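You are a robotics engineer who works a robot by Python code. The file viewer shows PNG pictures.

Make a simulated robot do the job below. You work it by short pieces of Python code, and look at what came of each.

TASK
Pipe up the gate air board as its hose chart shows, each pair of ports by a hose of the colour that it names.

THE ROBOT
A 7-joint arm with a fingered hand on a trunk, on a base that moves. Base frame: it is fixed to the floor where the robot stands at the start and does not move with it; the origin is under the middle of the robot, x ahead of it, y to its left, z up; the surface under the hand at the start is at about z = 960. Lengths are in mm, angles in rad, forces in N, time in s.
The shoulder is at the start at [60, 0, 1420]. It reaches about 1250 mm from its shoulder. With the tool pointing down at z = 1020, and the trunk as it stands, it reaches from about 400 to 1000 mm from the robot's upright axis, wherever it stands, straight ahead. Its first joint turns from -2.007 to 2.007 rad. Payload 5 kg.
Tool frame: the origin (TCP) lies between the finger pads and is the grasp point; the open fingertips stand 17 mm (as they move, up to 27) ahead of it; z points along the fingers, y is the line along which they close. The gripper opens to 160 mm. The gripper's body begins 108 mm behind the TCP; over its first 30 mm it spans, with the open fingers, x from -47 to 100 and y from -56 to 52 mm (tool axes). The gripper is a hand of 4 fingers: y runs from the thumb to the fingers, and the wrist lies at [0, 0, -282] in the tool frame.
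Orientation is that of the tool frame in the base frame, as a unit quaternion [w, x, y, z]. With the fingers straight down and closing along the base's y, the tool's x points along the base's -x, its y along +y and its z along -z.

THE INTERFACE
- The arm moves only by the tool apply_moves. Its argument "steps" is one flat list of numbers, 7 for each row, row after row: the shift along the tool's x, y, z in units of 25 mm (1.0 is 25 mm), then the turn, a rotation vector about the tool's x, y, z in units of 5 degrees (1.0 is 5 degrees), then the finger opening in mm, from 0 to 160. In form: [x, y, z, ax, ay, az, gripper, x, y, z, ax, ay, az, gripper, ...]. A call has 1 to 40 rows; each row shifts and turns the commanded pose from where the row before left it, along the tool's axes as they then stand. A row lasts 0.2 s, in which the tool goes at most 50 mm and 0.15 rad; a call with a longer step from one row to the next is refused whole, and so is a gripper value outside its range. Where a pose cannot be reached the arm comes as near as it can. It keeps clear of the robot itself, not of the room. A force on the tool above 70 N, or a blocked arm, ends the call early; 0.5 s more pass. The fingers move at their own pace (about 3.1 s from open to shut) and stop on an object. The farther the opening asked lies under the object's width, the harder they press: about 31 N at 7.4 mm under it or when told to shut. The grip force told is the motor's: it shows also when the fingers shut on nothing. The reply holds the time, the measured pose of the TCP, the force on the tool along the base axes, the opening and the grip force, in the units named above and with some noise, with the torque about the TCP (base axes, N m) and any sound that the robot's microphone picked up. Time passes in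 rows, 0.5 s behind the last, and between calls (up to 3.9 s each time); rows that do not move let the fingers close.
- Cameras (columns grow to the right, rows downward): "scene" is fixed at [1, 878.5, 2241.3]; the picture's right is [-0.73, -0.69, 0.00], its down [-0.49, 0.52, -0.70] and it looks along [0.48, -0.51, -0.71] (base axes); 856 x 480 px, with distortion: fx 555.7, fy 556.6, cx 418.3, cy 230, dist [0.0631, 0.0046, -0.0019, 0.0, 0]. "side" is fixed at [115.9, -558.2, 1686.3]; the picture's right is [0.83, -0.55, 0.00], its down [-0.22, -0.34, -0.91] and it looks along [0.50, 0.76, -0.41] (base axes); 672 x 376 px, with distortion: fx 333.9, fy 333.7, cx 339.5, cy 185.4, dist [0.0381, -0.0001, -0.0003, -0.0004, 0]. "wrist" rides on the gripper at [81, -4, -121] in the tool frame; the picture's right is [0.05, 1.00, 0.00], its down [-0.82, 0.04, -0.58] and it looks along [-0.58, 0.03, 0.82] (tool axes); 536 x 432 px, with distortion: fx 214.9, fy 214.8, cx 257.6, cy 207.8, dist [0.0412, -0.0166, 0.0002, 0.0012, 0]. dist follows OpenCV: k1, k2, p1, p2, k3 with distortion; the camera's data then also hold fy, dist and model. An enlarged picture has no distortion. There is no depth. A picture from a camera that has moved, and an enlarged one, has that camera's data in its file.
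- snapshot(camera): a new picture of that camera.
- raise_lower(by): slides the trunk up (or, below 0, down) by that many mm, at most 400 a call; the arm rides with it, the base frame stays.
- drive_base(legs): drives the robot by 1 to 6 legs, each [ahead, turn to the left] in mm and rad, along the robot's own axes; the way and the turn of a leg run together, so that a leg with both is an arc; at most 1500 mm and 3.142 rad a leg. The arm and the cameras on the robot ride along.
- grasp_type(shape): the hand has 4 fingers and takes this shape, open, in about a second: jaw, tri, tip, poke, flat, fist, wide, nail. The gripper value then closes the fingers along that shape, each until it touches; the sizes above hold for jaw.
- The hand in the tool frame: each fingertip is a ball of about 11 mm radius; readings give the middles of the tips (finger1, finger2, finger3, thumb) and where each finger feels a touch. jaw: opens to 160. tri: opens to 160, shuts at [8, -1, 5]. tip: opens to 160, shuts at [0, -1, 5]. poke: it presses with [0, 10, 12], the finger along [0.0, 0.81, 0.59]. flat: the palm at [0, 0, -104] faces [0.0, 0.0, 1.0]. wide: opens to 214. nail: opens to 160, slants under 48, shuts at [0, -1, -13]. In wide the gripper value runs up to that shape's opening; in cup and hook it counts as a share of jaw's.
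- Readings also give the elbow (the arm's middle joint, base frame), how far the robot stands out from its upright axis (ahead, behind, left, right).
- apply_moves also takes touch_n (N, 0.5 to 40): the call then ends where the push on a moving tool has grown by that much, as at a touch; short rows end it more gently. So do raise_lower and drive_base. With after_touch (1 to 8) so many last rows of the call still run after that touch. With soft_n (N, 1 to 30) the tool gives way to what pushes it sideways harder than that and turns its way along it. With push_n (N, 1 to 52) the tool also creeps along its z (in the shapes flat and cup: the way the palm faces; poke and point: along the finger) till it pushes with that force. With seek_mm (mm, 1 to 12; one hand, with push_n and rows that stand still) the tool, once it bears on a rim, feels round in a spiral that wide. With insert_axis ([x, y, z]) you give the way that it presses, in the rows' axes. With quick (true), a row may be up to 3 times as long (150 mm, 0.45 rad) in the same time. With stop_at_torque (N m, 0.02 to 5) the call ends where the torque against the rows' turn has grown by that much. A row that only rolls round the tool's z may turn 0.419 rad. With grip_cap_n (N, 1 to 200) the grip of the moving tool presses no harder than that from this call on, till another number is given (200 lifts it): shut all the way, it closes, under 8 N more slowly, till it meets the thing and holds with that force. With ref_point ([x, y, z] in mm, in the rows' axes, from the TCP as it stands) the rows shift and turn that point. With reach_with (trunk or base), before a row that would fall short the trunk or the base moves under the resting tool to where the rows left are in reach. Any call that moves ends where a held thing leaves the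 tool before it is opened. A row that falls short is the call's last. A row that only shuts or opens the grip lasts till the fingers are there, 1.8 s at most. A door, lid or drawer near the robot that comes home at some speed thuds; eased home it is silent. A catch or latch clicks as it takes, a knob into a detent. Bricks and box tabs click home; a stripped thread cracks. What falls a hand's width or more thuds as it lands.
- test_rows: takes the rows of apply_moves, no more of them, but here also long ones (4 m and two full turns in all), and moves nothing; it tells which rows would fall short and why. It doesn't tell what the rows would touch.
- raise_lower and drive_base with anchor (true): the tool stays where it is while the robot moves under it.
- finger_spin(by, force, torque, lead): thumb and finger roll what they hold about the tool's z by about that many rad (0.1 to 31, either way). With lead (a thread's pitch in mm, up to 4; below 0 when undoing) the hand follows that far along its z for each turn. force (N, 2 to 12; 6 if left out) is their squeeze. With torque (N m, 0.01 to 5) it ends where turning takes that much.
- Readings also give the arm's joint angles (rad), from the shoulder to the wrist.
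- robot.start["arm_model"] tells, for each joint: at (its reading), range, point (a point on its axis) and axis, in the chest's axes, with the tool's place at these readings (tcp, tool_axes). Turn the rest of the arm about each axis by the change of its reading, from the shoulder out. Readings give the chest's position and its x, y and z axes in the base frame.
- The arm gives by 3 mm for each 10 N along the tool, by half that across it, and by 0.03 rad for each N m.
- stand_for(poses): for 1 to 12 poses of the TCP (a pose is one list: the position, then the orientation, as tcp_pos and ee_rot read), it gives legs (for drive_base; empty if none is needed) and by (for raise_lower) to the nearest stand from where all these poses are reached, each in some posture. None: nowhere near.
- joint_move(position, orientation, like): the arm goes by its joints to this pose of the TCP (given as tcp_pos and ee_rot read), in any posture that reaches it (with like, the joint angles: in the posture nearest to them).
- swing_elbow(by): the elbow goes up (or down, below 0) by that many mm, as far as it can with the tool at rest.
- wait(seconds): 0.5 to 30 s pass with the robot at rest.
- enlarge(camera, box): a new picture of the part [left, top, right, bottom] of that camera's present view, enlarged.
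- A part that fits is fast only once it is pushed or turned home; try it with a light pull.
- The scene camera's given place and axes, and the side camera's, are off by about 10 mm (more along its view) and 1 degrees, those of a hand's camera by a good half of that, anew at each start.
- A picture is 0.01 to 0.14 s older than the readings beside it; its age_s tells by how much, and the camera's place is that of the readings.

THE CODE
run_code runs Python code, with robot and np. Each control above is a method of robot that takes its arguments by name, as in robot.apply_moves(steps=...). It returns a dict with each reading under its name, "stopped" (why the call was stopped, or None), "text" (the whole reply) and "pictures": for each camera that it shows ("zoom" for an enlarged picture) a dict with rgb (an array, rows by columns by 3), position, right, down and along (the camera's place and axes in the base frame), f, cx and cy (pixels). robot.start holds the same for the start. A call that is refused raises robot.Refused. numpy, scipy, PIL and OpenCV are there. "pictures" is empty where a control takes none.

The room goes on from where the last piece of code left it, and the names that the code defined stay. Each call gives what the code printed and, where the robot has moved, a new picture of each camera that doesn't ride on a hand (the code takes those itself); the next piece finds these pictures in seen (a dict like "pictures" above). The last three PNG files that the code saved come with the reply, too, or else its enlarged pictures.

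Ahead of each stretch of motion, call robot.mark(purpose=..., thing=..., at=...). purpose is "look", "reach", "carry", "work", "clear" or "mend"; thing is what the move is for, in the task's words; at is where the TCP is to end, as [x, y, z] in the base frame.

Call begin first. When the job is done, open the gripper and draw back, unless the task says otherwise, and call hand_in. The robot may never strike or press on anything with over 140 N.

Request:
begin()

```text
The code runs in /workdir/runs/start0.
time: 0.0
tcp_pos: [632.3, -90.8, 1523.3]
ee_rot: [-0.001, 0.001, 1.0, 0.0]
ft_force: [0.0, 0.5, 0.2]
wrist_torque: [0.0, -0.01, 0.0]
width: 160.3
grasp_force: 0.2
shape: jaw
fingertips: [[29.7, 90.1, 6.7], [-0.2, 90.2, 7.3], [-30.2, 89.8, 6.4], [0.4, -91.1, 4.1]]
joint angles: [0.18, 0.169, 0.026, 1.712, -0.005, 1.26, -1.723]
elbow: [182.0, -20.6, 1902.3]
trunk travel left (down, up): [-775.0, 215.0]
robot x, y, heading: [-0.9, 2.1, 0.002]
stands out: [683.0, 310.0, 350.0, 350.0]
chest position: [1.2, 0.2, 1419.5]
chest axes: [[1.0, 0.0, -0.0001], [0.0, 1.0, -0.0001], [0.0001, 0.0001, 1.0]]
at 0 s; pictures: scene, side
```

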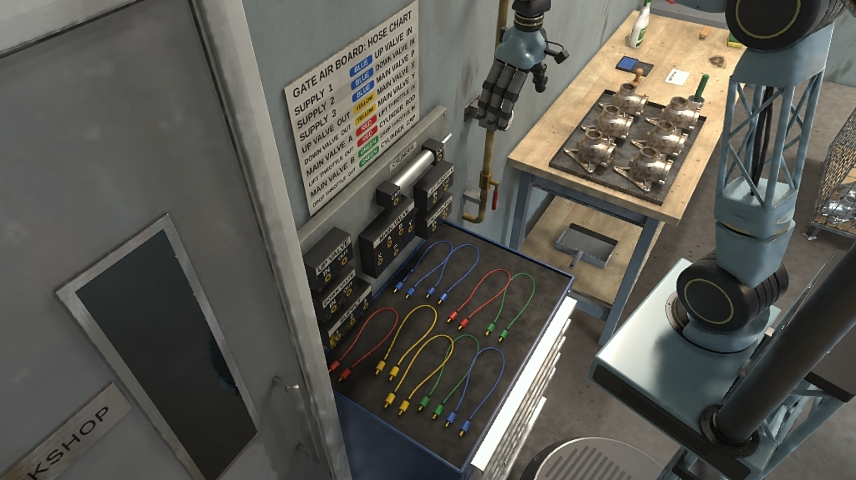

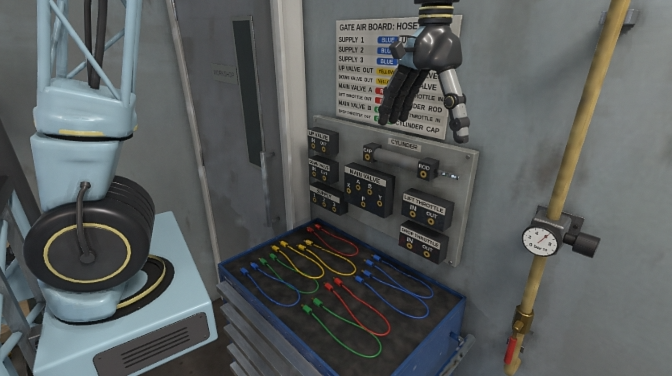

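```python
import numpy as np, cv2, os
from PIL import Image
print(robot.start.keys())
print(robot.start['arm_model'])
def save(p,name):
    Image.fromarray(p['rgb']).save(name)
r=robot.enlarge(camera='scene',box=[270,0,450,220]); z=r['pictures']['zoom']; print({k:v for k,v in z.items() if k!='rgb'}, z['rgb'].shape); save(z,'a.png')
r=robot.enlarge(camera='side',box=[295,105,485,275]); z=r['pictures']['zoom']; save(z,'b.png')
r=robot.snapshot(camera='wrist'); z=r['pictures']['wrist']; save(z,'c.png');print({k:v for k,v in z.items() if k!='rgb'})
```

```text
dict_keys(['stopped', 'text', 'time', 'tcp_pos', 'ee_rot', 'ft_force', 'wrist_torque', 'width', 'grasp_force', 'shape', 'fingertips', 'joint angles', 'elbow', 'trunk travel left (down, up)', 'robot x, y, heading', 'stands out', 'chest position', 'chest axes', 'pictures', 'arm_model'])
{'at': [0.18029, 0.16965, 0.02688, 1.71147, -0.00506, 1.2603, -1.72247], 'range': [[-1.95477, 1.95477], [-0.31416, 2.70526], [-2.56563, 2.56563], [0.03491, 2.56563], [-2.86234, 2.86234], [-2.00713, 2.00713], [-3.00197, 3.00197]], 'point': [[59.9, -0.1, -99.9], [59.9, -0.1, 0.1], [84.8, -4.6, 147.7], [184.9, -21.7, 484.8], [336.7, -45.3, 480.9], [631.6, -90.5, 385.3], [631.7, -90.5, 315.3]], 'axis': [[0.0001, 0.0001, -1.0], [0.1794, 0.9838, 0.0001], [0.1661, -0.0304, 0.9856], [0.1532, 0.9882, 0.0046], [0.9412, -0.1445, -0.3053], [0.1516, 0.9884, -0.0003], [0.0001, -0.0003, -1.0]], 'slides': [False, False, False, False, False, False, False], 'tcp': [631.7, -90.6, 103.5], 'tool_axes': [[-1.0, 0.0005, -0.0001], [0.0005, 1.0, -0.0003], [0.0001, -0.0003, -1.0]]}
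{'position': array([1.0000e+00, 8.7850e+02, 2.2413e+03]), 'right': array([-0.7271, -0.6866,  0.    ]), 'down': array([-0.4872,  0.5159, -0.7046]), 'along': array([ 0.4838, -0.5123, -0.7096]), 'f': 1228.3, 'cx': 556.0, 'cy': 500.9, 'age_s': 0.049} (479, 856, 3)
{'position': array([ 550.9,  -93.6, 1644.1]), 'right': array([-5.080e-02,  9.987e-01,  2.000e-04]), 'down': array([0.8154, 0.0414, 0.5775]), 'along': array([ 0.5767,  0.0295, -0.8164]), 'f': 214.9, 'cx': 257.6, 'cy': 207.8, 'fy': 214.8, 'dist': array([ 0.0412, -0.0166,  0.0002,  0.0012,  0.    ]), 'model': 'radial', 'age_s': 0.041}
at 0 s; pictures: a.png, b.png, c.png
```

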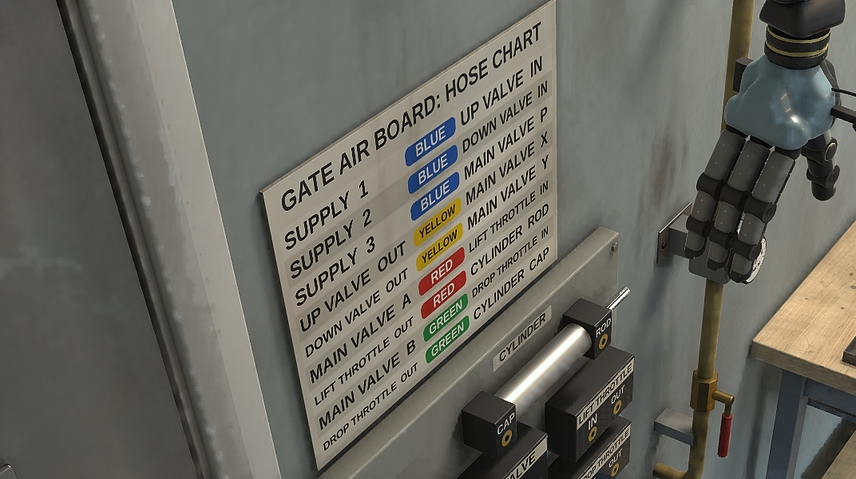

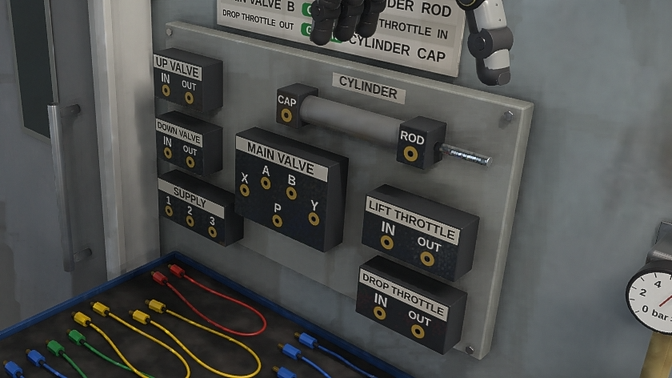

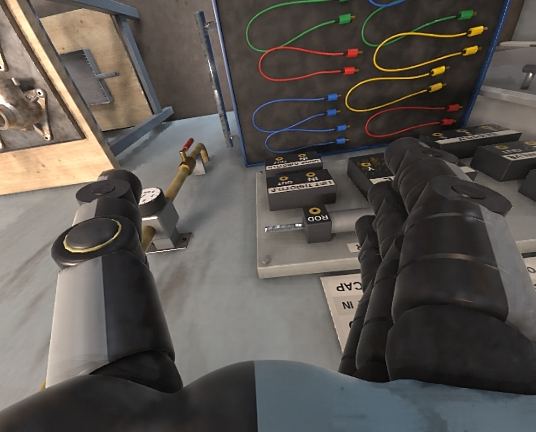

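```python
Z={}
def enl(cam,box,name):
    r=robot.enlarge(camera=cam,box=box); z=r['pictures']['zoom']; Z[name]=z; save(z,name+'.png'); return z
enl('scene',[275,20,440,200],'chart')
enl('scene',[315,300,495,445],'h1')
enl('scene',[380,230,550,350],'h2')
```

```text
at 0 s; pictures: chart.png, h1.png, h2.png
```

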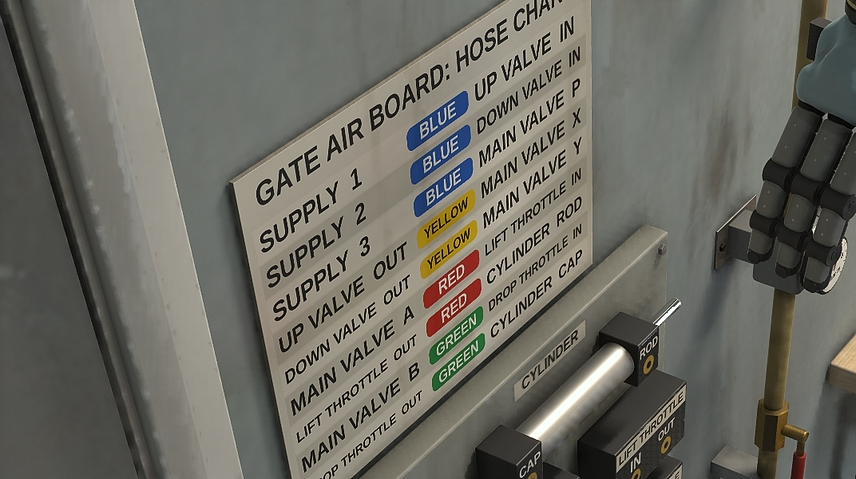

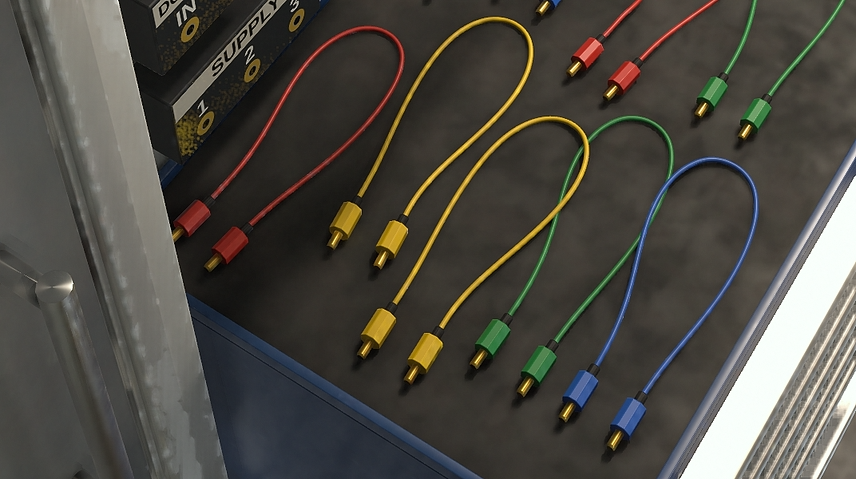

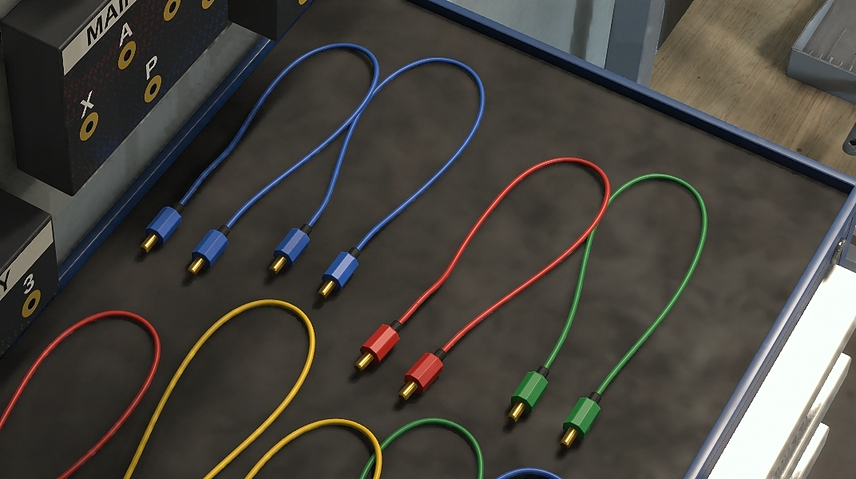

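```python
enl('side',[230,215,370,310],'h3')
enl('side',[285,245,445,365],'h4')
enl('wrist',[320,0,500,140],'h5')
```

```text
at 0 s; pictures: h3.png, h4.png, h5.png
```

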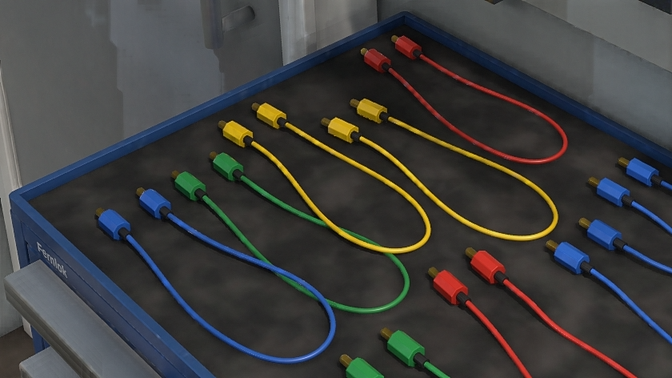

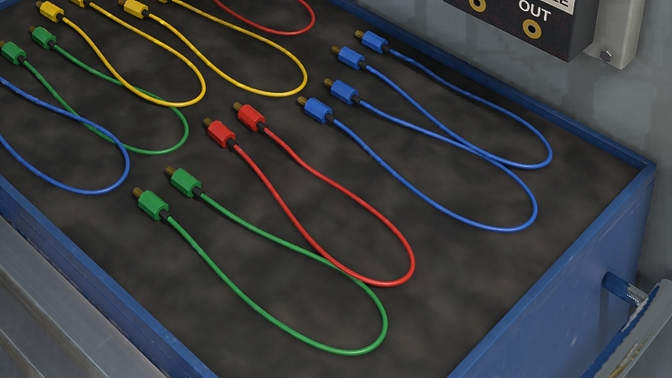

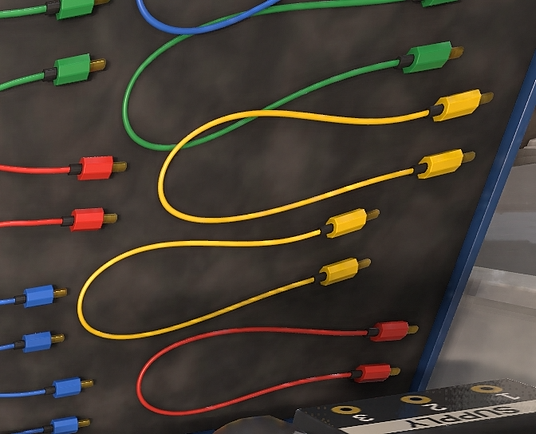

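```python
enl('side',[295,125,407,188],'s1')
enl('side',[295,165,407,228],'s2')
enl('side',[370,195,482,265],'s3')
for k in ['s1','s2','s3']: print(k,{a:b for a,b in Z[k].items() if a in('f','cx','cy')},Z[k]['rgb'].shape)
```

```text
s1 {'f': 2004.5, 'cx': 267.1, 'cy': 362.1} (378, 672, 3)
s2 {'f': 1999.4, 'cx': 267.3, 'cy': 122.2} (378, 672, 3)
s3 {'f': 1802.4, 'cx': -128.4, 'cy': -51.5} (378, 672, 3)
at 0 s; pictures: s1.png, s2.png, s3.png
```

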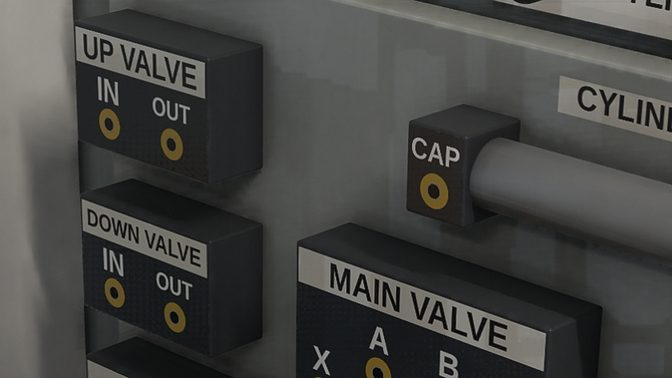

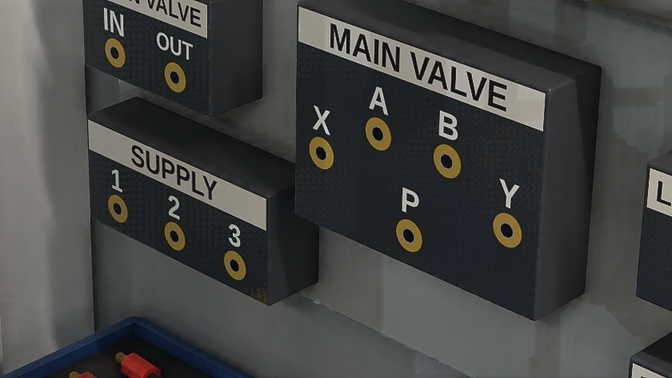

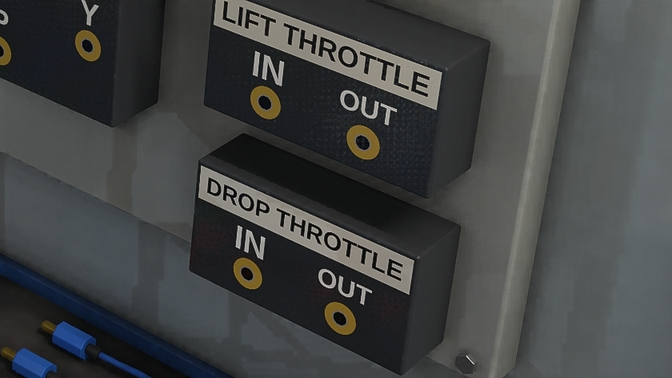

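```python
enl('scene',[280,250,440,350],'c1')
enl('scene',[345,180,495,275],'c2')
enl('scene',[345,130,495,215],'c3')
```

```text
at 0 s; pictures: c1.png, c2.png, c3.png
```

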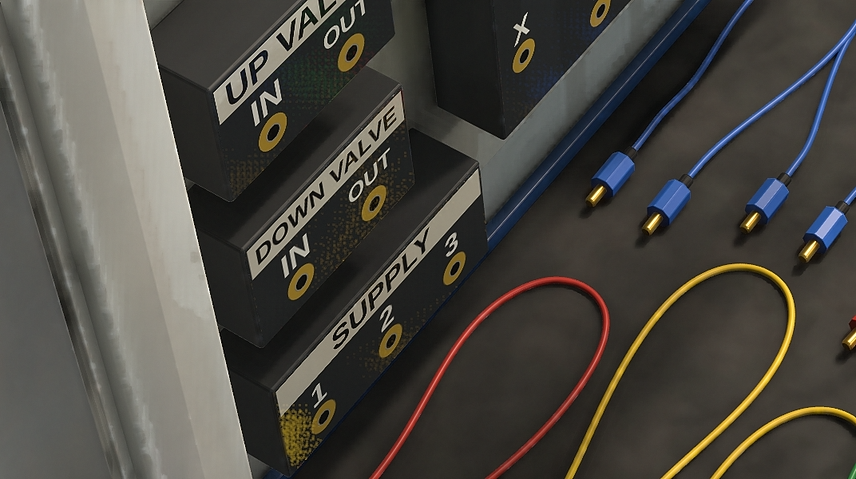

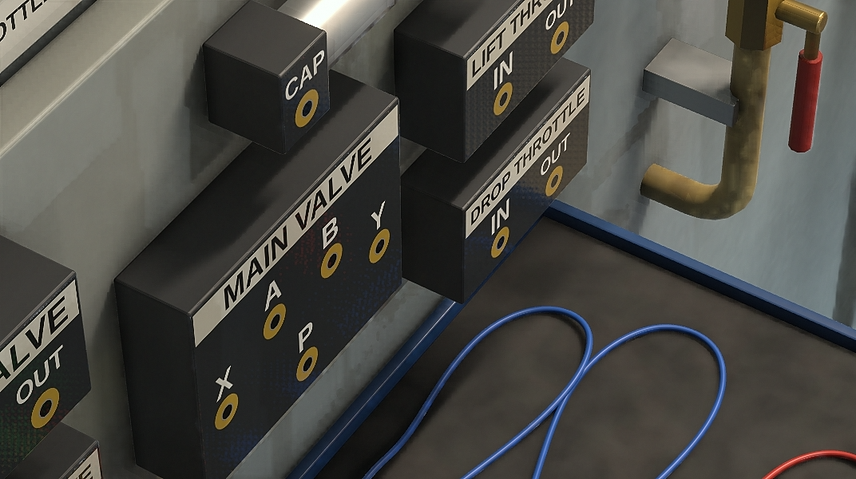

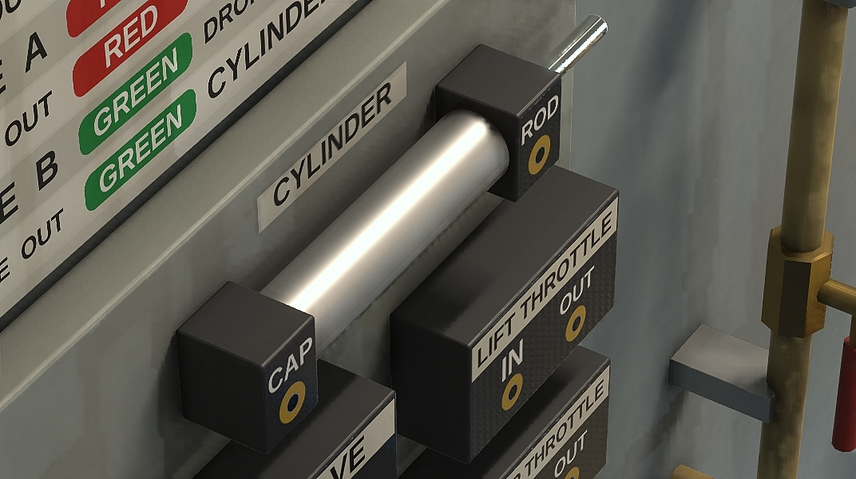

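```python
enl('wrist',[260,140,380,240],'w1')
enl('wrist',[400,90,536,200],'w2')
enl('wrist',[280,0,460,150],'w3')
```

```text
at 0 s; pictures: w1.png, w2.png, w3.png
```

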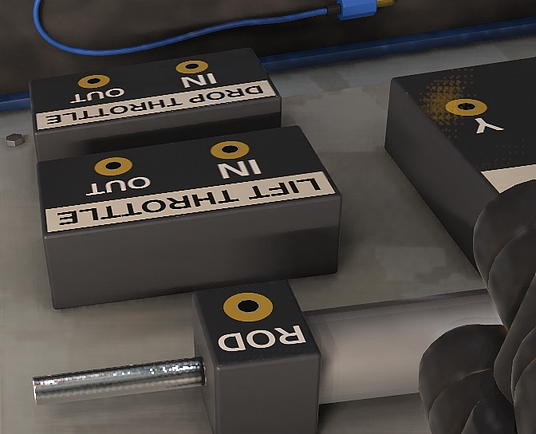

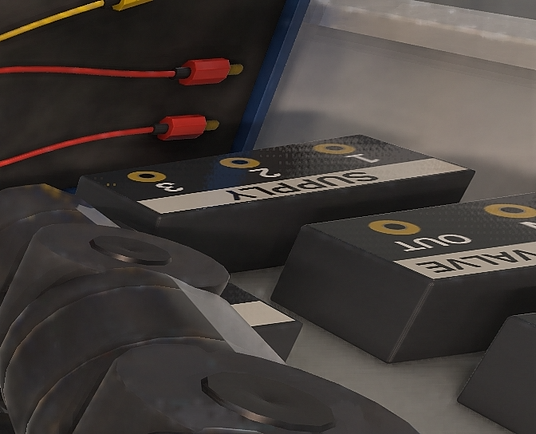

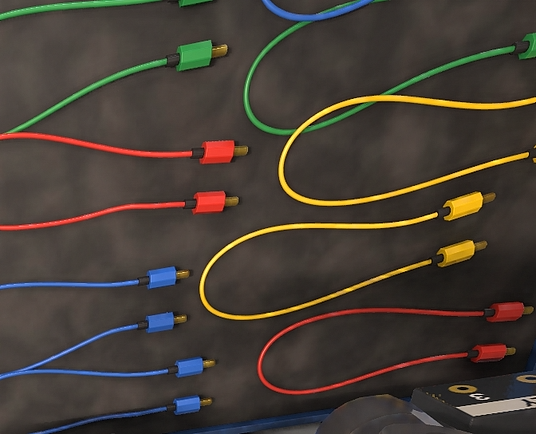

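```python
enl('side',[385,135,497,198],'s4')
from scipy.optimize import least_squares
from scipy.spatial.transform import Rotation as Rot
def ring(z,u,v,r=20,dbg=False):
    im=z['rgb'].astype(float)
    u0,v0=int(round(u)),int(round(v))
    x0,y0=max(u0-r,0),max(v0-r,0)
    sub=im[y0:v0+r+1,x0:u0+r+1]
    y=(sub[...,0]+sub[...,1])/2-sub[...,2]
    th=0.5*np.percentile(y,97)
    m=(y>th).astype(np.uint8)
    n,lab,st,ce=cv2.connectedComponentsWithStats(m)
    best=max(range(1,n),key=lambda i:st[i,4]/(1+(np.hypot(ce[i,0]+x0-u,ce[i,1]+y0-v)/6)**2))
    mm=(lab==best).astype(np.uint8)
    cs,_=cv2.findContours(mm,cv2.RETR_EXTERNAL,cv2.CHAIN_APPROX_NONE)
    f=np.zeros_like(mm); cv2.drawContours(f,cs,-1,1,-1)
    ys,xs=np.nonzero(f)
    e=cv2.fitEllipse(max(cs,key=len))
    return np.array([xs.mean()+x0,ys.mean()+y0]),e[1]
obs={ 's1':{'UI':(109,124),'UO':(171,145),'DI':(115,293),'DO':(174,317),'CAP':(433,191)},
's2':{'S1':(117,208),'S2':(174,236),'S3':(234,265),'X':(321,152),'A':(378,133),'B':(447,161),'P':(409,235),'Y':(507,230)},
's3':{'LI':(265,102),'LO':(363,143),'TI':(247,274),'TO':(339,319)},
'c1':{'UI':(272,132),'UO':(351,52),'DI':(300,282),'DO':(373,203),'S1':(323,417),'S2':(390,341),'S3':(454,268)},
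'c2':{'CAP':(306,107),'X':(226,411),'A':(274,320),'B':(331,260),'Y':(379,246),'P':(307,364),'TI':(500,242),'TO':(554,181)},
'c3':{'ROD':(539,154),'LI':(512,392),'LO':(575,323)},
'w1':{'TO':(94,81),'TI':(192,67),'LO':(113,166),'LI':(230,150),'ROD':(247,306),'Y':(465,107)},
'w2':{'S3':(146,177),'S2':(239,163),'S1':(333,149),'DO':(394,227)}}
O={}
for k,d in obs.items():
    for n,(u,v) in d.items():
        c,e=ring(Z[k],u,v,28); O[k,n]=c
        print(k,n,c.round(1),(c-[u,v]).round(1),np.round(e,1))
```

```text
s1 UI [109.  123.6] [ 0.  -0.4] [18.7 30.5]
s1 UO [171.4 144. ] [ 0.4 -1. ] [20.  31.5]
s1 DI [114.2 292.2] [-0.8 -0.8] [17.4 29.4]
s1 DO [174.4 316.8] [ 0.4 -0.2] [18.3 30.1]
s1 CAP [433.8 190.7] [ 0.8 -0.3] [26.2 36.1]
s2 S1 [117.5 208.2] [0.5 0.2] [16.3 28. ]
s2 S2 [174.4 235.7] [ 0.4 -0.3] [17.1 29. ]
s2 S3 [234.5 264.9] [ 0.5 -0.1] [18.4 30.1]
s2 X [321.1 152.7] [0.1 0.7] [21.4 32.7]
s2 A [377.8 133.5] [-0.2  0.5] [22.7 33.3]
s2 B [446.8 160.8] [-0.2 -0.2] [24.2 34.6]
s2 P [408.8 235.2] [-0.2  0.2] [22.4 33.6]
s2 Y [506.8 229.9] [-0.2 -0.1] [24.9 35.6]
s3 LI [265. 102.] [ 0. -0.] [26.1 34.8]
s3 LO [362.7 141.9] [-0.3 -1.1] [28.  37.1]
s3 TI [247.2 273. ] [ 0.2 -1. ] [23.4 34. ]
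s3 TO [339.8 317.9] [ 0.8 -1.1] [25.1 36.1]
c1 UI [272.3 131.5] [ 0.3 -0.5] [20.1 42.5]
c1 UO [350.6  52. ] [-0.4  0. ] [19.1 41. ]
c1 DI [300.5 281.2] [ 0.5 -0.8] [17.3 40.2]
c1 DO [373.5 202.6] [ 0.5 -0.4] [17.1 39.3]
c1 S1 [313.7 421.7] [-9.3  4.7] [30.  50.3]
c1 S2 [390.1 340.5] [ 0.1 -0.5] [14.9 37.1]
c1 S3 [454.  267.9] [-0.  -0.1] [14. 36.]
c2 CAP [306.1 107.9] [0.1 0.9] [16.8 39.7]
c2 X [226.1 410.9] [ 0.1 -0.1] [15.8 38.5]
c2 A [274. 321.] [0. 1.] [15.6 37.5]
c2 B [331.  260.1] [0.  0.1] [14.9 36.9]
c2 Y [378.9 245.4] [-0.1 -0.6] [14.2 35.9]
c2 P [306.8 363. ] [-0.2 -1. ] [14.4 35.8]
c2 TI [499.6 241.7] [-0.4 -0.3] [11.3 33.4]
c2 TO [553.7 180.4] [-0.3 -0.6] [11.8 32.1]
c3 ROD [538.9 154.2] [-0.1  0.2] [16.  40.7]
c3 LI [511.7 391.3] [-0.3 -0.7] [14.4 38.3]
c3 LO [575.3 322.8] [ 0.3 -0.2] [13.8 37.7]
w1 TO [93.4 81.1] [-0.6  0.1] [11.9 31.1]
w1 TI [191.4  66.6] [-0.6 -0.4] [12.  31.2]
w1 LO [112.9 166. ] [-0.1 -0. ] [17.1 36.5]
w1 LI [229.5 149.6] [-0.5 -0.4] [17.  37.2]
w1 ROD [247.6 306.7] [0.6 0.7] [27.8 48.5]
w1 Y [465.  106.8] [-0.  -0.2] [16.2 41.8]
w2 S3 [146.2 176.1] [ 0.2 -0.9] [10.1 37.2]
w2 S2 [240.  162.4] [ 1.  -0.6] [ 9.2 39.8]
w2 S1 [333.8 148.4] [ 0.8 -0.6] [ 9.6 41.6]
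w2 DO [394. 227.] [0. 0.] [13.1 50.3]
at 0 s; pictures: s4.png
```

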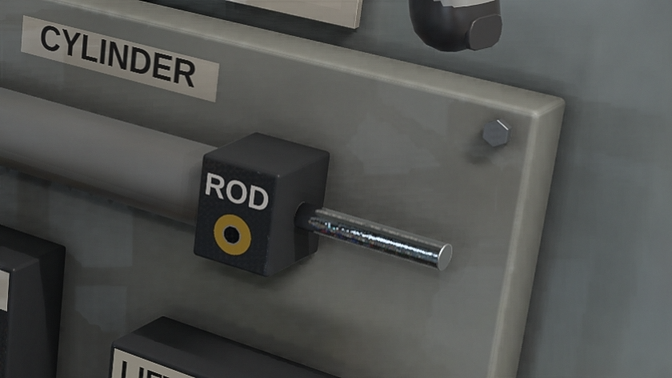

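```python
O['c1','S1']=np.array([323.,416.5])
O['s4','ROD']=ring(Z['s4'],231,234,28)[0]
def cmask(rgb,col):
    hsv=cv2.cvtColor(rgb,cv2.COLOR_RGB2HSV).astype(int); h,s,v=hsv[...,0],hsv[...,1],hsv[...,2]
    if col=='R': return ((h<8)|(h>170))&(s>90)&(v>50)
    if col=='Y': return (h>17)&(h<32)&(s>120)&(v>95)
    if col=='G': return (h>50)&(h<85)&(s>80)&(v>40)
    if col=='B': return (h>98)&(h<120)&(s>95)&(v>70)
def body(z,u,v,col,k=11):
    m=cmask(z['rgb'],col).astype(np.uint8)
    m=cv2.morphologyEx(m,cv2.MORPH_CLOSE,np.ones((3,3),np.uint8))
    m=cv2.morphologyEx(m,cv2.MORPH_OPEN,cv2.getStructuringElement(cv2.MORPH_ELLIPSE,(k,k)))
    n,lab,st,ce=cv2.connectedComponentsWithStats(m)
    i=min(range(1,n),key=lambda i:np.hypot(ce[i,0]-u,ce[i,1]-v))
    return ce[i],st[i,4]
pobs={'h1':{'R1a':(193,217),'R1b':(231,244),'Y1a':(346,219),'Y1b':(392,238),'Y2a':(378,329),'Y2b':(425,352),'G1a':(493,337),'G1b':(539,364),'B1a':(580,389),'B1b':(628,416)},
'h2':{'B2a':(164,224),'B2b':(210,247),'B3a':(292,246),'B3b':(341,269),'R2a':(380,342),'R2b':(424,370),'G2a':(529,389),'G2b':(582,415)},
'h3':{'R1a':(407,47),'R1b':(377,60),'Y1a':(372,110),'Y1b':(342,130),'Y2a':(270,116),'Y2b':(237,134),'G1a':(227,167),'G1b':(189,185),'B1a':(154,203),'B1b':(113,224)},
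'h4':{'B2a':(373,42),'B2b':(350,58),'B3a':(343,91),'B3b':(318,111),'R2a':(251,117),'R2b':(221,134),'G2a':(184,182),'G2b':(152,205)},
'h5':{'G1a':(430,57),'Y2b':(458,104),'Y2a':(441,163),'Y1b':(346,223),'Y1a':(339,271),'R1b':(390,331),'R1a':(373,373),'G2a':(74,69),'R2b':(96,167),'R2a':(88,219),'B3b':(38,296),'B3a':(37,341),'B2b':(66,388)},
'w3':{'B2a':(187,405)}}
for k,d in pobs.items():
    for n,(u,v) in d.items():
        c,a=body(Z[k],u,v,n[0],11 if k!='w3' else 9); O[k,n]=c
        print(k,n,(c-[u,v]).round(1),a,end=' | ')
    print()
camof={'s':'side','c':'scene','w':'wrist','h1':'scene','h2':'scene','h3':'side','h4':'side','h5':'wrist'}
def camname(k): return camof.get(k,camof.get(k[0]))
def Rm(z): return np.array([z['right'],z['down'],z['along']])
def proj(z,P,d=None):
    R=Rm(z); p=np.array(z['position'],float)
    if d is not None:
        p=p+R.T@d[:3]; R=Rot.from_rotvec(d[3:6]).as_matrix()@R
    q=(np.asarray(P)-p)@R.T
    return np.stack([z['cx']+z['f']*q[...,0]/q[...,2], z['cy']+z['f']*q[...,1]/q[...,2]],-1)
def ray(z,uv,d=None):
    R=Rm(z); p=np.array(z['position'],float)
    if d is not None:
        p=p+R.T@d[:3]; R=Rot.from_rotvec(d[3:6]).as_matrix()@R
    v=R.T@np.array([(uv[0]-z['cx'])/z['f'],(uv[1]-z['cy'])/z['f'],1]); return p,v/np.linalg.norm(v)
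def tri(rs):
    A=np.zeros((3,3));b=np.zeros(3)
    for p,v in rs:
        M=np.eye(3)-np.outer(v,v);A+=M;b+=M@p
    return np.linalg.solve(A,b)
names=sorted({n for k,n in O})
P0={n:tri([ray(Z[k],c) for (k,m),c in O.items() if m==n]) for n in names}
cams=['scene','side','wrist']
def res(x):
    D={c:x[6*i:6*i+6] for i,c in enumerate(cams)}
    P={n:x[18+3*i:21+3*i] for i,n in enumerate(names)}
    r=[]
    for (k,n),c in O.items(): r+=list((proj(Z[k],P[n],D[camname(k)])-c)/0.8)
    for c in cams:
        s=0.55 if c=='wrist' else 1
        r+=list(D[c]/(s*np.array([6,6,10,.012,.012,.012])))
    return np.array(r)
x0=np.concatenate([np.zeros(18)]+[P0[n] for n in names])
s=least_squares(res,x0,x_scale='jac',loss='soft_l1')
D={c:s.x[6*i:6*i+6] for i,c in enumerate(cams)}
P={n:s.x[18+3*i:21+3*i] for i,n in enumerate(names)}
print(np.sqrt(np.mean(res(s.x)**2)))
for c in cams: print(c,D[c][:3].round(1),np.degrees(D[c][3:]).round(2))
for n in names: print(n,P[n].round(1),P0[n].round(1))
```

```text
h1 R1a [ 0.9 -1. ] 649 | h1 R1b [ 0.4 -1. ] 679 | h1 Y1a [ 1.2 -2.1] 579 | h1 Y1b [ 1.3 -2.5] 596 | h1 Y2a [ 1.9 -4.1] 676 | h1 Y2b [ 1.4 -3. ] 668 | h1 G1a [ 1.1 -1.5] 708 | h1 G1b [ 1.2 -1.8] 728 | h1 B1a [ 1.2 -2.6] 672 | h1 B1b [ 1.3 -1.7] 687 | 
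h2 B2a [ 1.9 -2.6] 607 | h2 B2b [ 2.3 -2.7] 638 | h2 B3a [ 7.5 -1. ] 199 | h2 B3b [-41.5 -24. ] 199 | h2 R2a [ 1.9 -1.6] 787 | h2 R2b [ 1.2 -0.8] 876 | h2 G2a [ 2.4 -1.4] 764 | h2 G2b [ 1.4 -1.3] 787 | 
h3 R1a [-1.9 -1.7] 287 | h3 R1b [-2.9 -1.7] 291 | h3 Y1a [-3.4 -1.2] 372 | h3 Y1b [-1.9 -2.1] 396 | h3 Y2a [-2.  -2.6] 341 | h3 Y2b [-2.8 -2.6] 366 | h3 G1a [-1.6 -3. ] 419 | h3 G1b [-1.7 -1.9] 460 | h3 B1a [-1.4 -2.6] 429 | h3 B1b [-1.5 -3. ] 470 | 
h4 B2a [-0.7 -1.8] 281 | h4 B2b [-0.9 -1.9] 293 | h4 B3a [-0.9 -1. ] 339 | h4 B3b [-2. -3.] 344 | h4 R2a [-1.2 -1.7] 413 | h4 R2b [-1.2 -2.3] 421 | h4 G2a [-0.2 -1.5] 460 | h4 G2b [-1.  -2.2] 497 | 
h5 G1a [ 0.1 -1.1] 908 | h5 Y2b [ 3.4 -0.7] 837 | h5 Y2a [ 2.8 -0.9] 730 | h5 Y1b [ 2.7 -1.5] 664 | h5 Y1a [ 2.3 -1.1] 576 | h5 R1b [ 2.3 -0.7] 514 | h5 R1a [ 2.2 -1.1] 458 | h5 G2a [-1.7 -0.4] 869 | h5 R2b [-0.3  0.2] 787 | h5 R2a [-1.1 -0.1] 736 | h5 B3b [ 1.  -0.5] 504 | h5 B3a [0.6 0.3] 447 | h5 B2b [ 1.5 -1.2] 440 | 
w3 B2a [ 0.4 -0.9] 384 | 
4.084342361156456
scene [-1.1  1.7  3.2] [0.1  0.66 0.72]
side [-0.9  0.1 -1.4] [0.36 0.07 0.12]
wrist [-0.3  0.4 -1.1] [ 0.02 -0.13 -0.34]
A [ 719.1  247.  1226.5] [ 709.1  235.4 1237.9]
B [ 728.9  198.  1226.8] [ 718.   186.3 1238.3]
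B1a [382.6 375.6 969.3] [378.8 369.9 981.1]
B1b [343.9 367.4 969.8] [340.5 362.4 981.2]
B2a [759.7 181.3 968.7] [749.7 171.2 984.5]
B2b [720.5 172.9 969. ] [711.5 163.4 984.1]
B3a [676.5 130.6 970.5] [668.7 121.8 985.3]
B3b [639.7 123.1 970.9] [644.3 120.9 982. ]
CAP [ 726.7  213.1 1341.7] [ 716.2  200.5 1351.3]
DI [ 674.9  465.7 1209.7] [ 668.6  454.4 1221. ]
DO [ 685.8  410.8 1210.1] [ 679.9  398.  1219.3]
G1a [455.6 390.8 968.7] [453.2 382.3 978. ]
G1b [416.6 382.5 969. ] [412.5 376.2 981.3]
G2a [476.8 109.2 970.2] [472.3 102.8 980.6]
G2b [437.9 101.1 970.4] [430.2  95.4 983.3]
LI [ 761.4   36.3 1211.6] [ 749.2   27.4 1225.2]
LO [ 773.2  -22.5 1211.9] [ 760.   -30.1 1226. ]
P [ 723.7  222.2 1172.8] [ 713.2  210.9 1185.1]
R1a [692.3 480.7 966.8] [686.6 468.4 979.5]
R1b [653.4 475.8 967. ] [648.4 464.1 979.2]
R2a [576.5 150.7 969.7] [570.7 142.8 982.2]
R2b [539.2 147.6 969. ] [534.  140.1 980.8]
ROD [ 766.1   17.2 1342.7] [ 752.5    7.7 1354.5]
S1 [ 673.6  467.4 1099.6] [ 668.4  454.9 1110.1]
S2 [ 684.4  413.5 1100. ] [ 678.6  401.2 1111. ]
S3 [ 695.4  359.5 1100.1] [ 688.8  347.4 1111.6]
TI [ 760.7   35.8 1101.6] [ 749.1   27.5 1116.7]
TO [ 772.6  -22.9 1101.8] [ 760.   -30.1 1117.4]
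UI [ 675.5  466.1 1319.8] [ 669.4  454.2 1329.5]
UO [ 686.6  411.1 1320. ] [ 679.7  399.1 1329.6]
X [ 710.4  289.1 1200.5] [ 701.2  277.6 1212.1]
Y [ 737.3  155.6 1200.9] [ 727.3  144.8 1213.3]
Y1a [605.3 398.6 967.9] [600.6 388.  979.6]
Y1b [567.8 385.1 968.4] [563.7 375.1 979.5]
Y2a [521.6 443.8 968.4] [518.6 434.  978.4]
Y2b [483.  433.5 969.3] [480.4 424.4 978.5]
at 0 s; pictures: none, as the robot has not moved
```

```python
O['h2','B3a']=np.array([293.8,243.5]);O['h2','B3b']=np.array([342.8,266.5])
ports=['UI','UO','DI','DO','S1','S2','S3','X','A','B','Y','P','CAP','ROD','LI','LO','TI','TO']
plugs=[n for n in names if n not in ports]
def res2(x):
    r=list(res(x[:-3]))
    P={n:x[18+3*i:21+3*i] for i,n in enumerate(names)}
    th,d0,zt=x[-3:]
    nn=np.array([np.cos(th),np.sin(th),0])
    r+=[(P[n]@nn-d0)/0.4 for n in ports]
    r+=[(P[n][2]-zt)/0.8 for n in plugs]
    return np.array(r)
s=least_squares(res2,np.concatenate([s.x,[0.2,750,969]]),x_scale='jac',loss='soft_l1')
D={c:s.x[6*i:6*i+6] for i,c in enumerate(cams)}
P={n:s.x[18+3*i:21+3*i] for i,n in enumerate(names)}
print(np.sqrt(np.mean(res2(s.x)**2)),s.x[-3:],np.degrees(s.x[-3]))
th,d0,zt=s.x[-3:]
N=np.array([np.cos(th),np.sin(th),0]);L=np.array([-np.sin(th),np.cos(th),0]);U=np.array([0,0,1.])
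for c in cams: print(c,D[c][:3].round(1),np.degrees(D[c][3:]).round(2))
for n in ports+plugs: print(n,P[n].round(1),np.round([P[n]@N,P[n]@L,P[n][2]],1))
J=s.jac; C=np.linalg.inv(J.T@J); print(np.sqrt(np.diag(C))[18:24],np.sqrt(np.diag(C))[-3:])
```

```text
0.40115895166278526 [1.97040520e-01 7.57585356e+02 9.70542778e+02] 11.289590213281047
scene [ 0.7 -0.8  1.1] [0.14 0.91 0.33]
side [-2.3  4.1  0.4] [-0.05 -0.09  0.15]
wrist [ 0.3  1.2 -0.8] [ 0.32 -0.29 -0.61]
UI [ 679.1  468.3 1323.4] [ 757.6  326.3 1323.4]
UO [ 690.1  413.3 1323.3] [ 757.6  270.2 1323.3]
DI [ 679.   468.6 1213.2] [ 757.6  326.6 1213.2]
DO [ 689.9  413.6 1213.2] [ 757.6  270.5 1213.2]
S1 [ 678.5  470.9 1102.9] [ 757.5  329.  1102.9]
S2 [ 689.2  417.  1103.1] [ 757.5  274.1 1103.1]
S3 [ 700.1  362.9 1102.9] [ 757.5  218.8 1102.9]
X [ 714.3  291.9 1203.1] [ 757.6  146.4 1203.1]
A [ 722.7  249.6 1229. ] [ 757.6  103.3 1229. ]
B [ 732.5  200.5 1229.1] [ 757.6   53.2 1229.1]
Y [ 740.9  158.3 1203. ] [ 757.6   10.1 1203. ]
P [ 727.6  225.  1175.1] [ 757.6   78.2 1175.1]
CAP [ 729.6  215.  1344.2] [ 757.6   68.  1344.2]
ROD [ 768.8   18.9 1344.3] [ 757.6 -131.9 1344.3]
LI [ 764.8   38.8 1213.2] [ 757.6 -111.7 1213.2]
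LO [ 776.5  -20.  1213.1] [ 757.6 -171.7 1213.1]
TI [ 764.8   38.9 1102.9] [ 757.6 -111.6 1102.9]
TO [ 776.5  -19.9 1102.9] [ 757.6 -171.5 1102.9]
B1a [387.7 380.3 970.5] [454.6 297.1 970.5]
B1b [348.9 372.2 970.6] [415.  296.7 970.6]
B2a [764.8 185.2 970.6] [786.2  31.9 970.6]
B2b [725.5 176.9 970.6] [746.   31.4 970.6]
B3a [683.6 135.6 970.8] [ 6.969e+02 -9.000e-01  9.708e+02]
B3b [643.6 126.9 971.2] [656.   -1.6 971.2]
G1a [460.7 395.5 970.4] [529.2 297.6 970.4]
G1b [421.7 387.2 970.5] [489.3 297.2 970.5]
G2a [481.3 113.7 970.4] [494.2  17.2 970.4]
G2b [442.4 105.6 970.5] [454.5  17.  970.5]
R1a [697.8 484.9 970.3] [779.2 339.  970.3]
R1b [658.9 480.1 970.3] [740.1 341.9 970.3]
R2a [581.2 155.  970.6] [600.3  38.2 970.6]
R2b [543.8 151.9 970.1] [563.1  42.5 970.1]
Y1a [610.6 402.9 970.4] [677.6 275.6 970.4]
Y1b [573.  389.5 970.6] [638.2 269.8 970.6]
Y2a [527.  448.3 970.6] [604.5 336.5 970.6]
Y2b [488.2 438.3 970.9] [564.5 334.2 970.9]
[4.09221801 3.97197475 5.21391654 4.09533362 3.83114574 5.2131069 ] [4.74681466e-03 4.19523271e+00 6.61666149e+00]
at 0 s; pictures: none, as the robot has not moved
```

```python
enl('scene',[410,390,490,445],'p1')
enl('side',[295,290,335,320],'p2')
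enl('side',[350,0,500,150],'hand1')
```

```text
at 0 s; pictures: p1.png, p2.png, hand1.png
```

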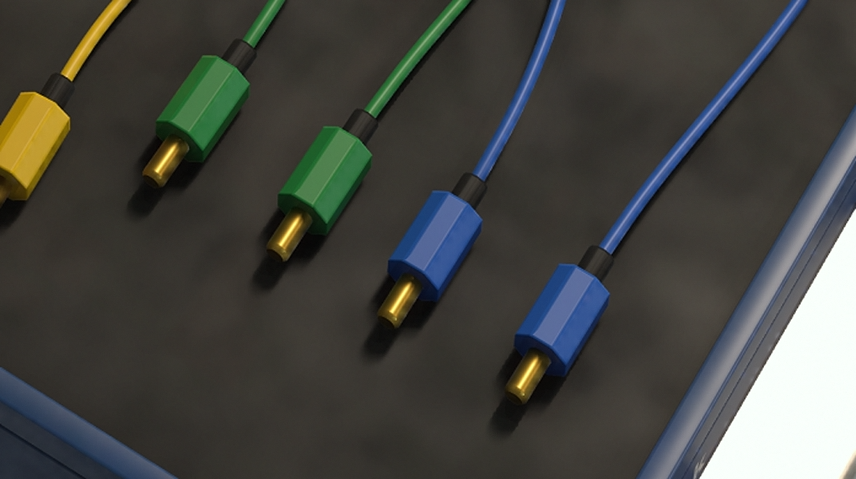

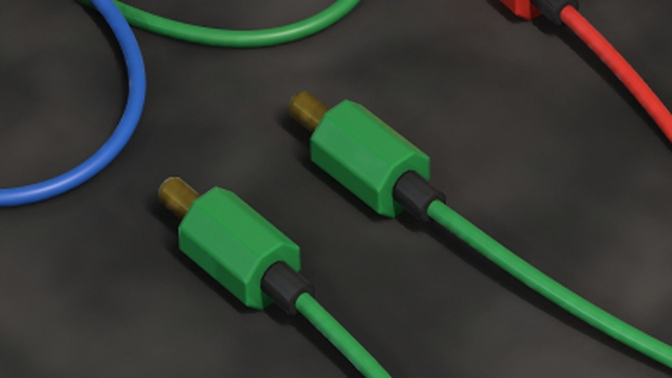

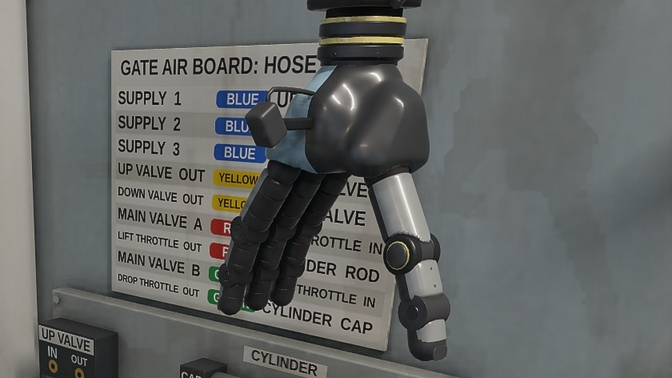

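```python
def onz(k,uv,zz,cam=None):
    p,v=ray(Z[k],uv,D[cam or camname(k)]); return p+v*(zz-p[2])/v[2]
def BF(p): return np.round([p@N,p@L,p[2]],1)
camof.update({'p1':'scene','p2':'side','hand1':'side'})
def plug_model(c,a,w=19,lb=28,ls=15,ds=8,lt=10,dt=8):
    a=a/np.linalg.norm(a); s_=np.cross(U,a); s_/=np.linalg.norm(s_); u=np.cross(a,s_)
    segs=[]
    def prism(x0,x1,r,n,ph):
        ang=ph+np.arange(n)*2*np.pi/n
        A=[c+a*x0+r*(np.cos(t)*s_+np.sin(t)*u) for t in ang];B=[q+a*(x1-x0) for q in A]
        for i in range(n):
            segs.append((A[i],A[(i+1)%n]));segs.append((B[i],B[(i+1)%n]))
            if n==8: segs.append((A[i],B[i]))
    prism(-lb/2,lb/2,w/2/np.cos(np.pi/8),8,np.pi/8);prism(lb/2,lb/2+ls,ds/2,16,0);prism(-lb/2-lt,-lb/2,dt/2,16,0)
    return segs
def draw(z,segs,d=None,img=None,col=(255,255,255)):
    im=z['rgb'].copy() if img is None else img
    for a,b in segs:
        p,q=proj(z,a,d),proj(z,b,d)
        cv2.line(im,tuple((p*16).astype(int)),tuple((q*16).astype(int)),col,1,cv2.LINE_AA,4)
    return im
for uv in [(517,395),(541,352),(584,285),(603,256)]: print(BF(onz('p1',uv,970.5)))
for uv in [(170,188),(279,279),(303,299)]: print(BF(onz('p2',uv,970.5)))
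im=draw(Z['p1'],plug_model(P['B1b']+L*1.5,L)+plug_model(P['B1a']+L*1.5,L),D['scene']); Image.fromarray(im).save('o1.png')
im=draw(Z['p2'],plug_model(P['G2b'],L)+plug_model(P['G2a'],L),D['side']); Image.fromarray(im).save('o2.png')
# hose length for G2, from h2
pts=[(546,366),(565,330),(578,290),(590,240),(610,200),(635,180),(660,176),(690,187),(706,215),(700,255),(675,300),(640,345),(598,392)]
W=np.array([onz('h2',p,963) for p in pts]); print(np.linalg.norm(np.diff(W,axis=0),axis=1).sum())
pts=[(215,195),(245,160),(275,112),(300,68),(330,40),(365,28),(392,37),(403,62),(388,102),(345,150),(295,187),(252,222)]
W=np.array([onz('h1',p,963) for p in pts]); print(np.linalg.norm(np.diff(W,axis=0),axis=1).sum())
# tray corners, side cam
camof['h3']='side'
for k,uv in [('h3',(405,13)),('h3',(10,195)),('h4',(655,165)),('h2',(856,186))]: print(k,[BF(onz(k,uv,zz)) for zz in (970,980)])
```

```text
[413.8 324.8 970.5]
[414.3 311.  970.5]
[413.9 288.4 970.5]
[413.6 278.3 970.5]
[454.6  38.6 970.5]
[ 4.543e+02 -2.000e-01  9.705e+02]
[454.3  -8.4 970.5]
445.98256025850225
449.9815109930727
h3 [array([824.1, 390.5, 970. ]), array([812.6, 377. , 980. ])]
h3 [array([371.6, 390.3, 970. ]), array([366.4, 376.8, 980. ])]
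h4 [array([ 824.7, -280. ,  970. ]), array([ 813.1, -284.1,  980. ])]
h2 [array([ 375.8, -271.5,  970. ]), array([ 374.2, -262.6,  980. ])]
at 0 s; pictures: o1.png, o2.png
```

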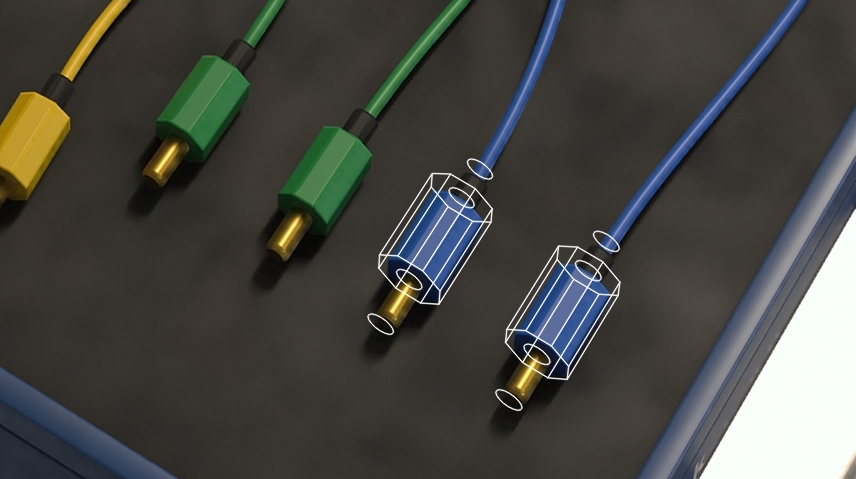

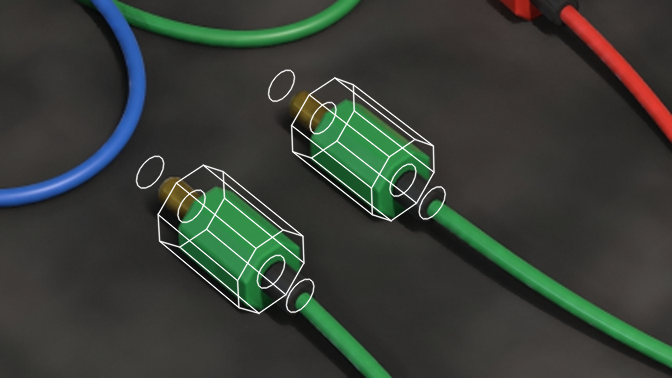

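```python
robot.mark(purpose='reach',thing='first hose plug',at=[643,127,972])
r=robot.grasp_type(shape='tip'); print(r['text'])
enl('side',[350,0,500,150],'hand1')
enl('scene',[440,0,600,150],'hand2')
z=robot.snapshot(camera='wrist')['pictures']['wrist']; save(z,'w.png')
```

```text
time: 0.9
tcp_pos: [632.3, -90.8, 1523.3]
ee_rot: [-0.001, 0.001, 1.0, 0.0]
ft_force: [-0.2, 0.3, -0.1]
wrist_torque: [-0.03, 0.02, 0.0]
width: 160.3
grasp_force: 0.1
shape: tip
fingertips: [[29.2, 119.8, -10.2], [-0.2, 90.2, 7.3], [-29.5, 120.5, -9.9], [0.0, -92.7, 4.0]]
joint angles: [0.18, 0.169, 0.026, 1.712, -0.005, 1.26, -1.723]
elbow: [182.0, -20.6, 1902.3]
trunk travel left (down, up): [-775.0, 215.0]
robot x, y, heading: [-0.9, 2.1, 0.002]
stands out: [683.0, 310.0, 350.0, 350.0]
chest position: [1.2, 0.2, 1419.5]
chest axes: [[1.0, 0.0, -0.0001], [0.0, 1.0, 0.0], [0.0001, 0.0, 1.0]]
at 1 s; pictures: scene, side, hand1.png, hand2.png, w.png
```

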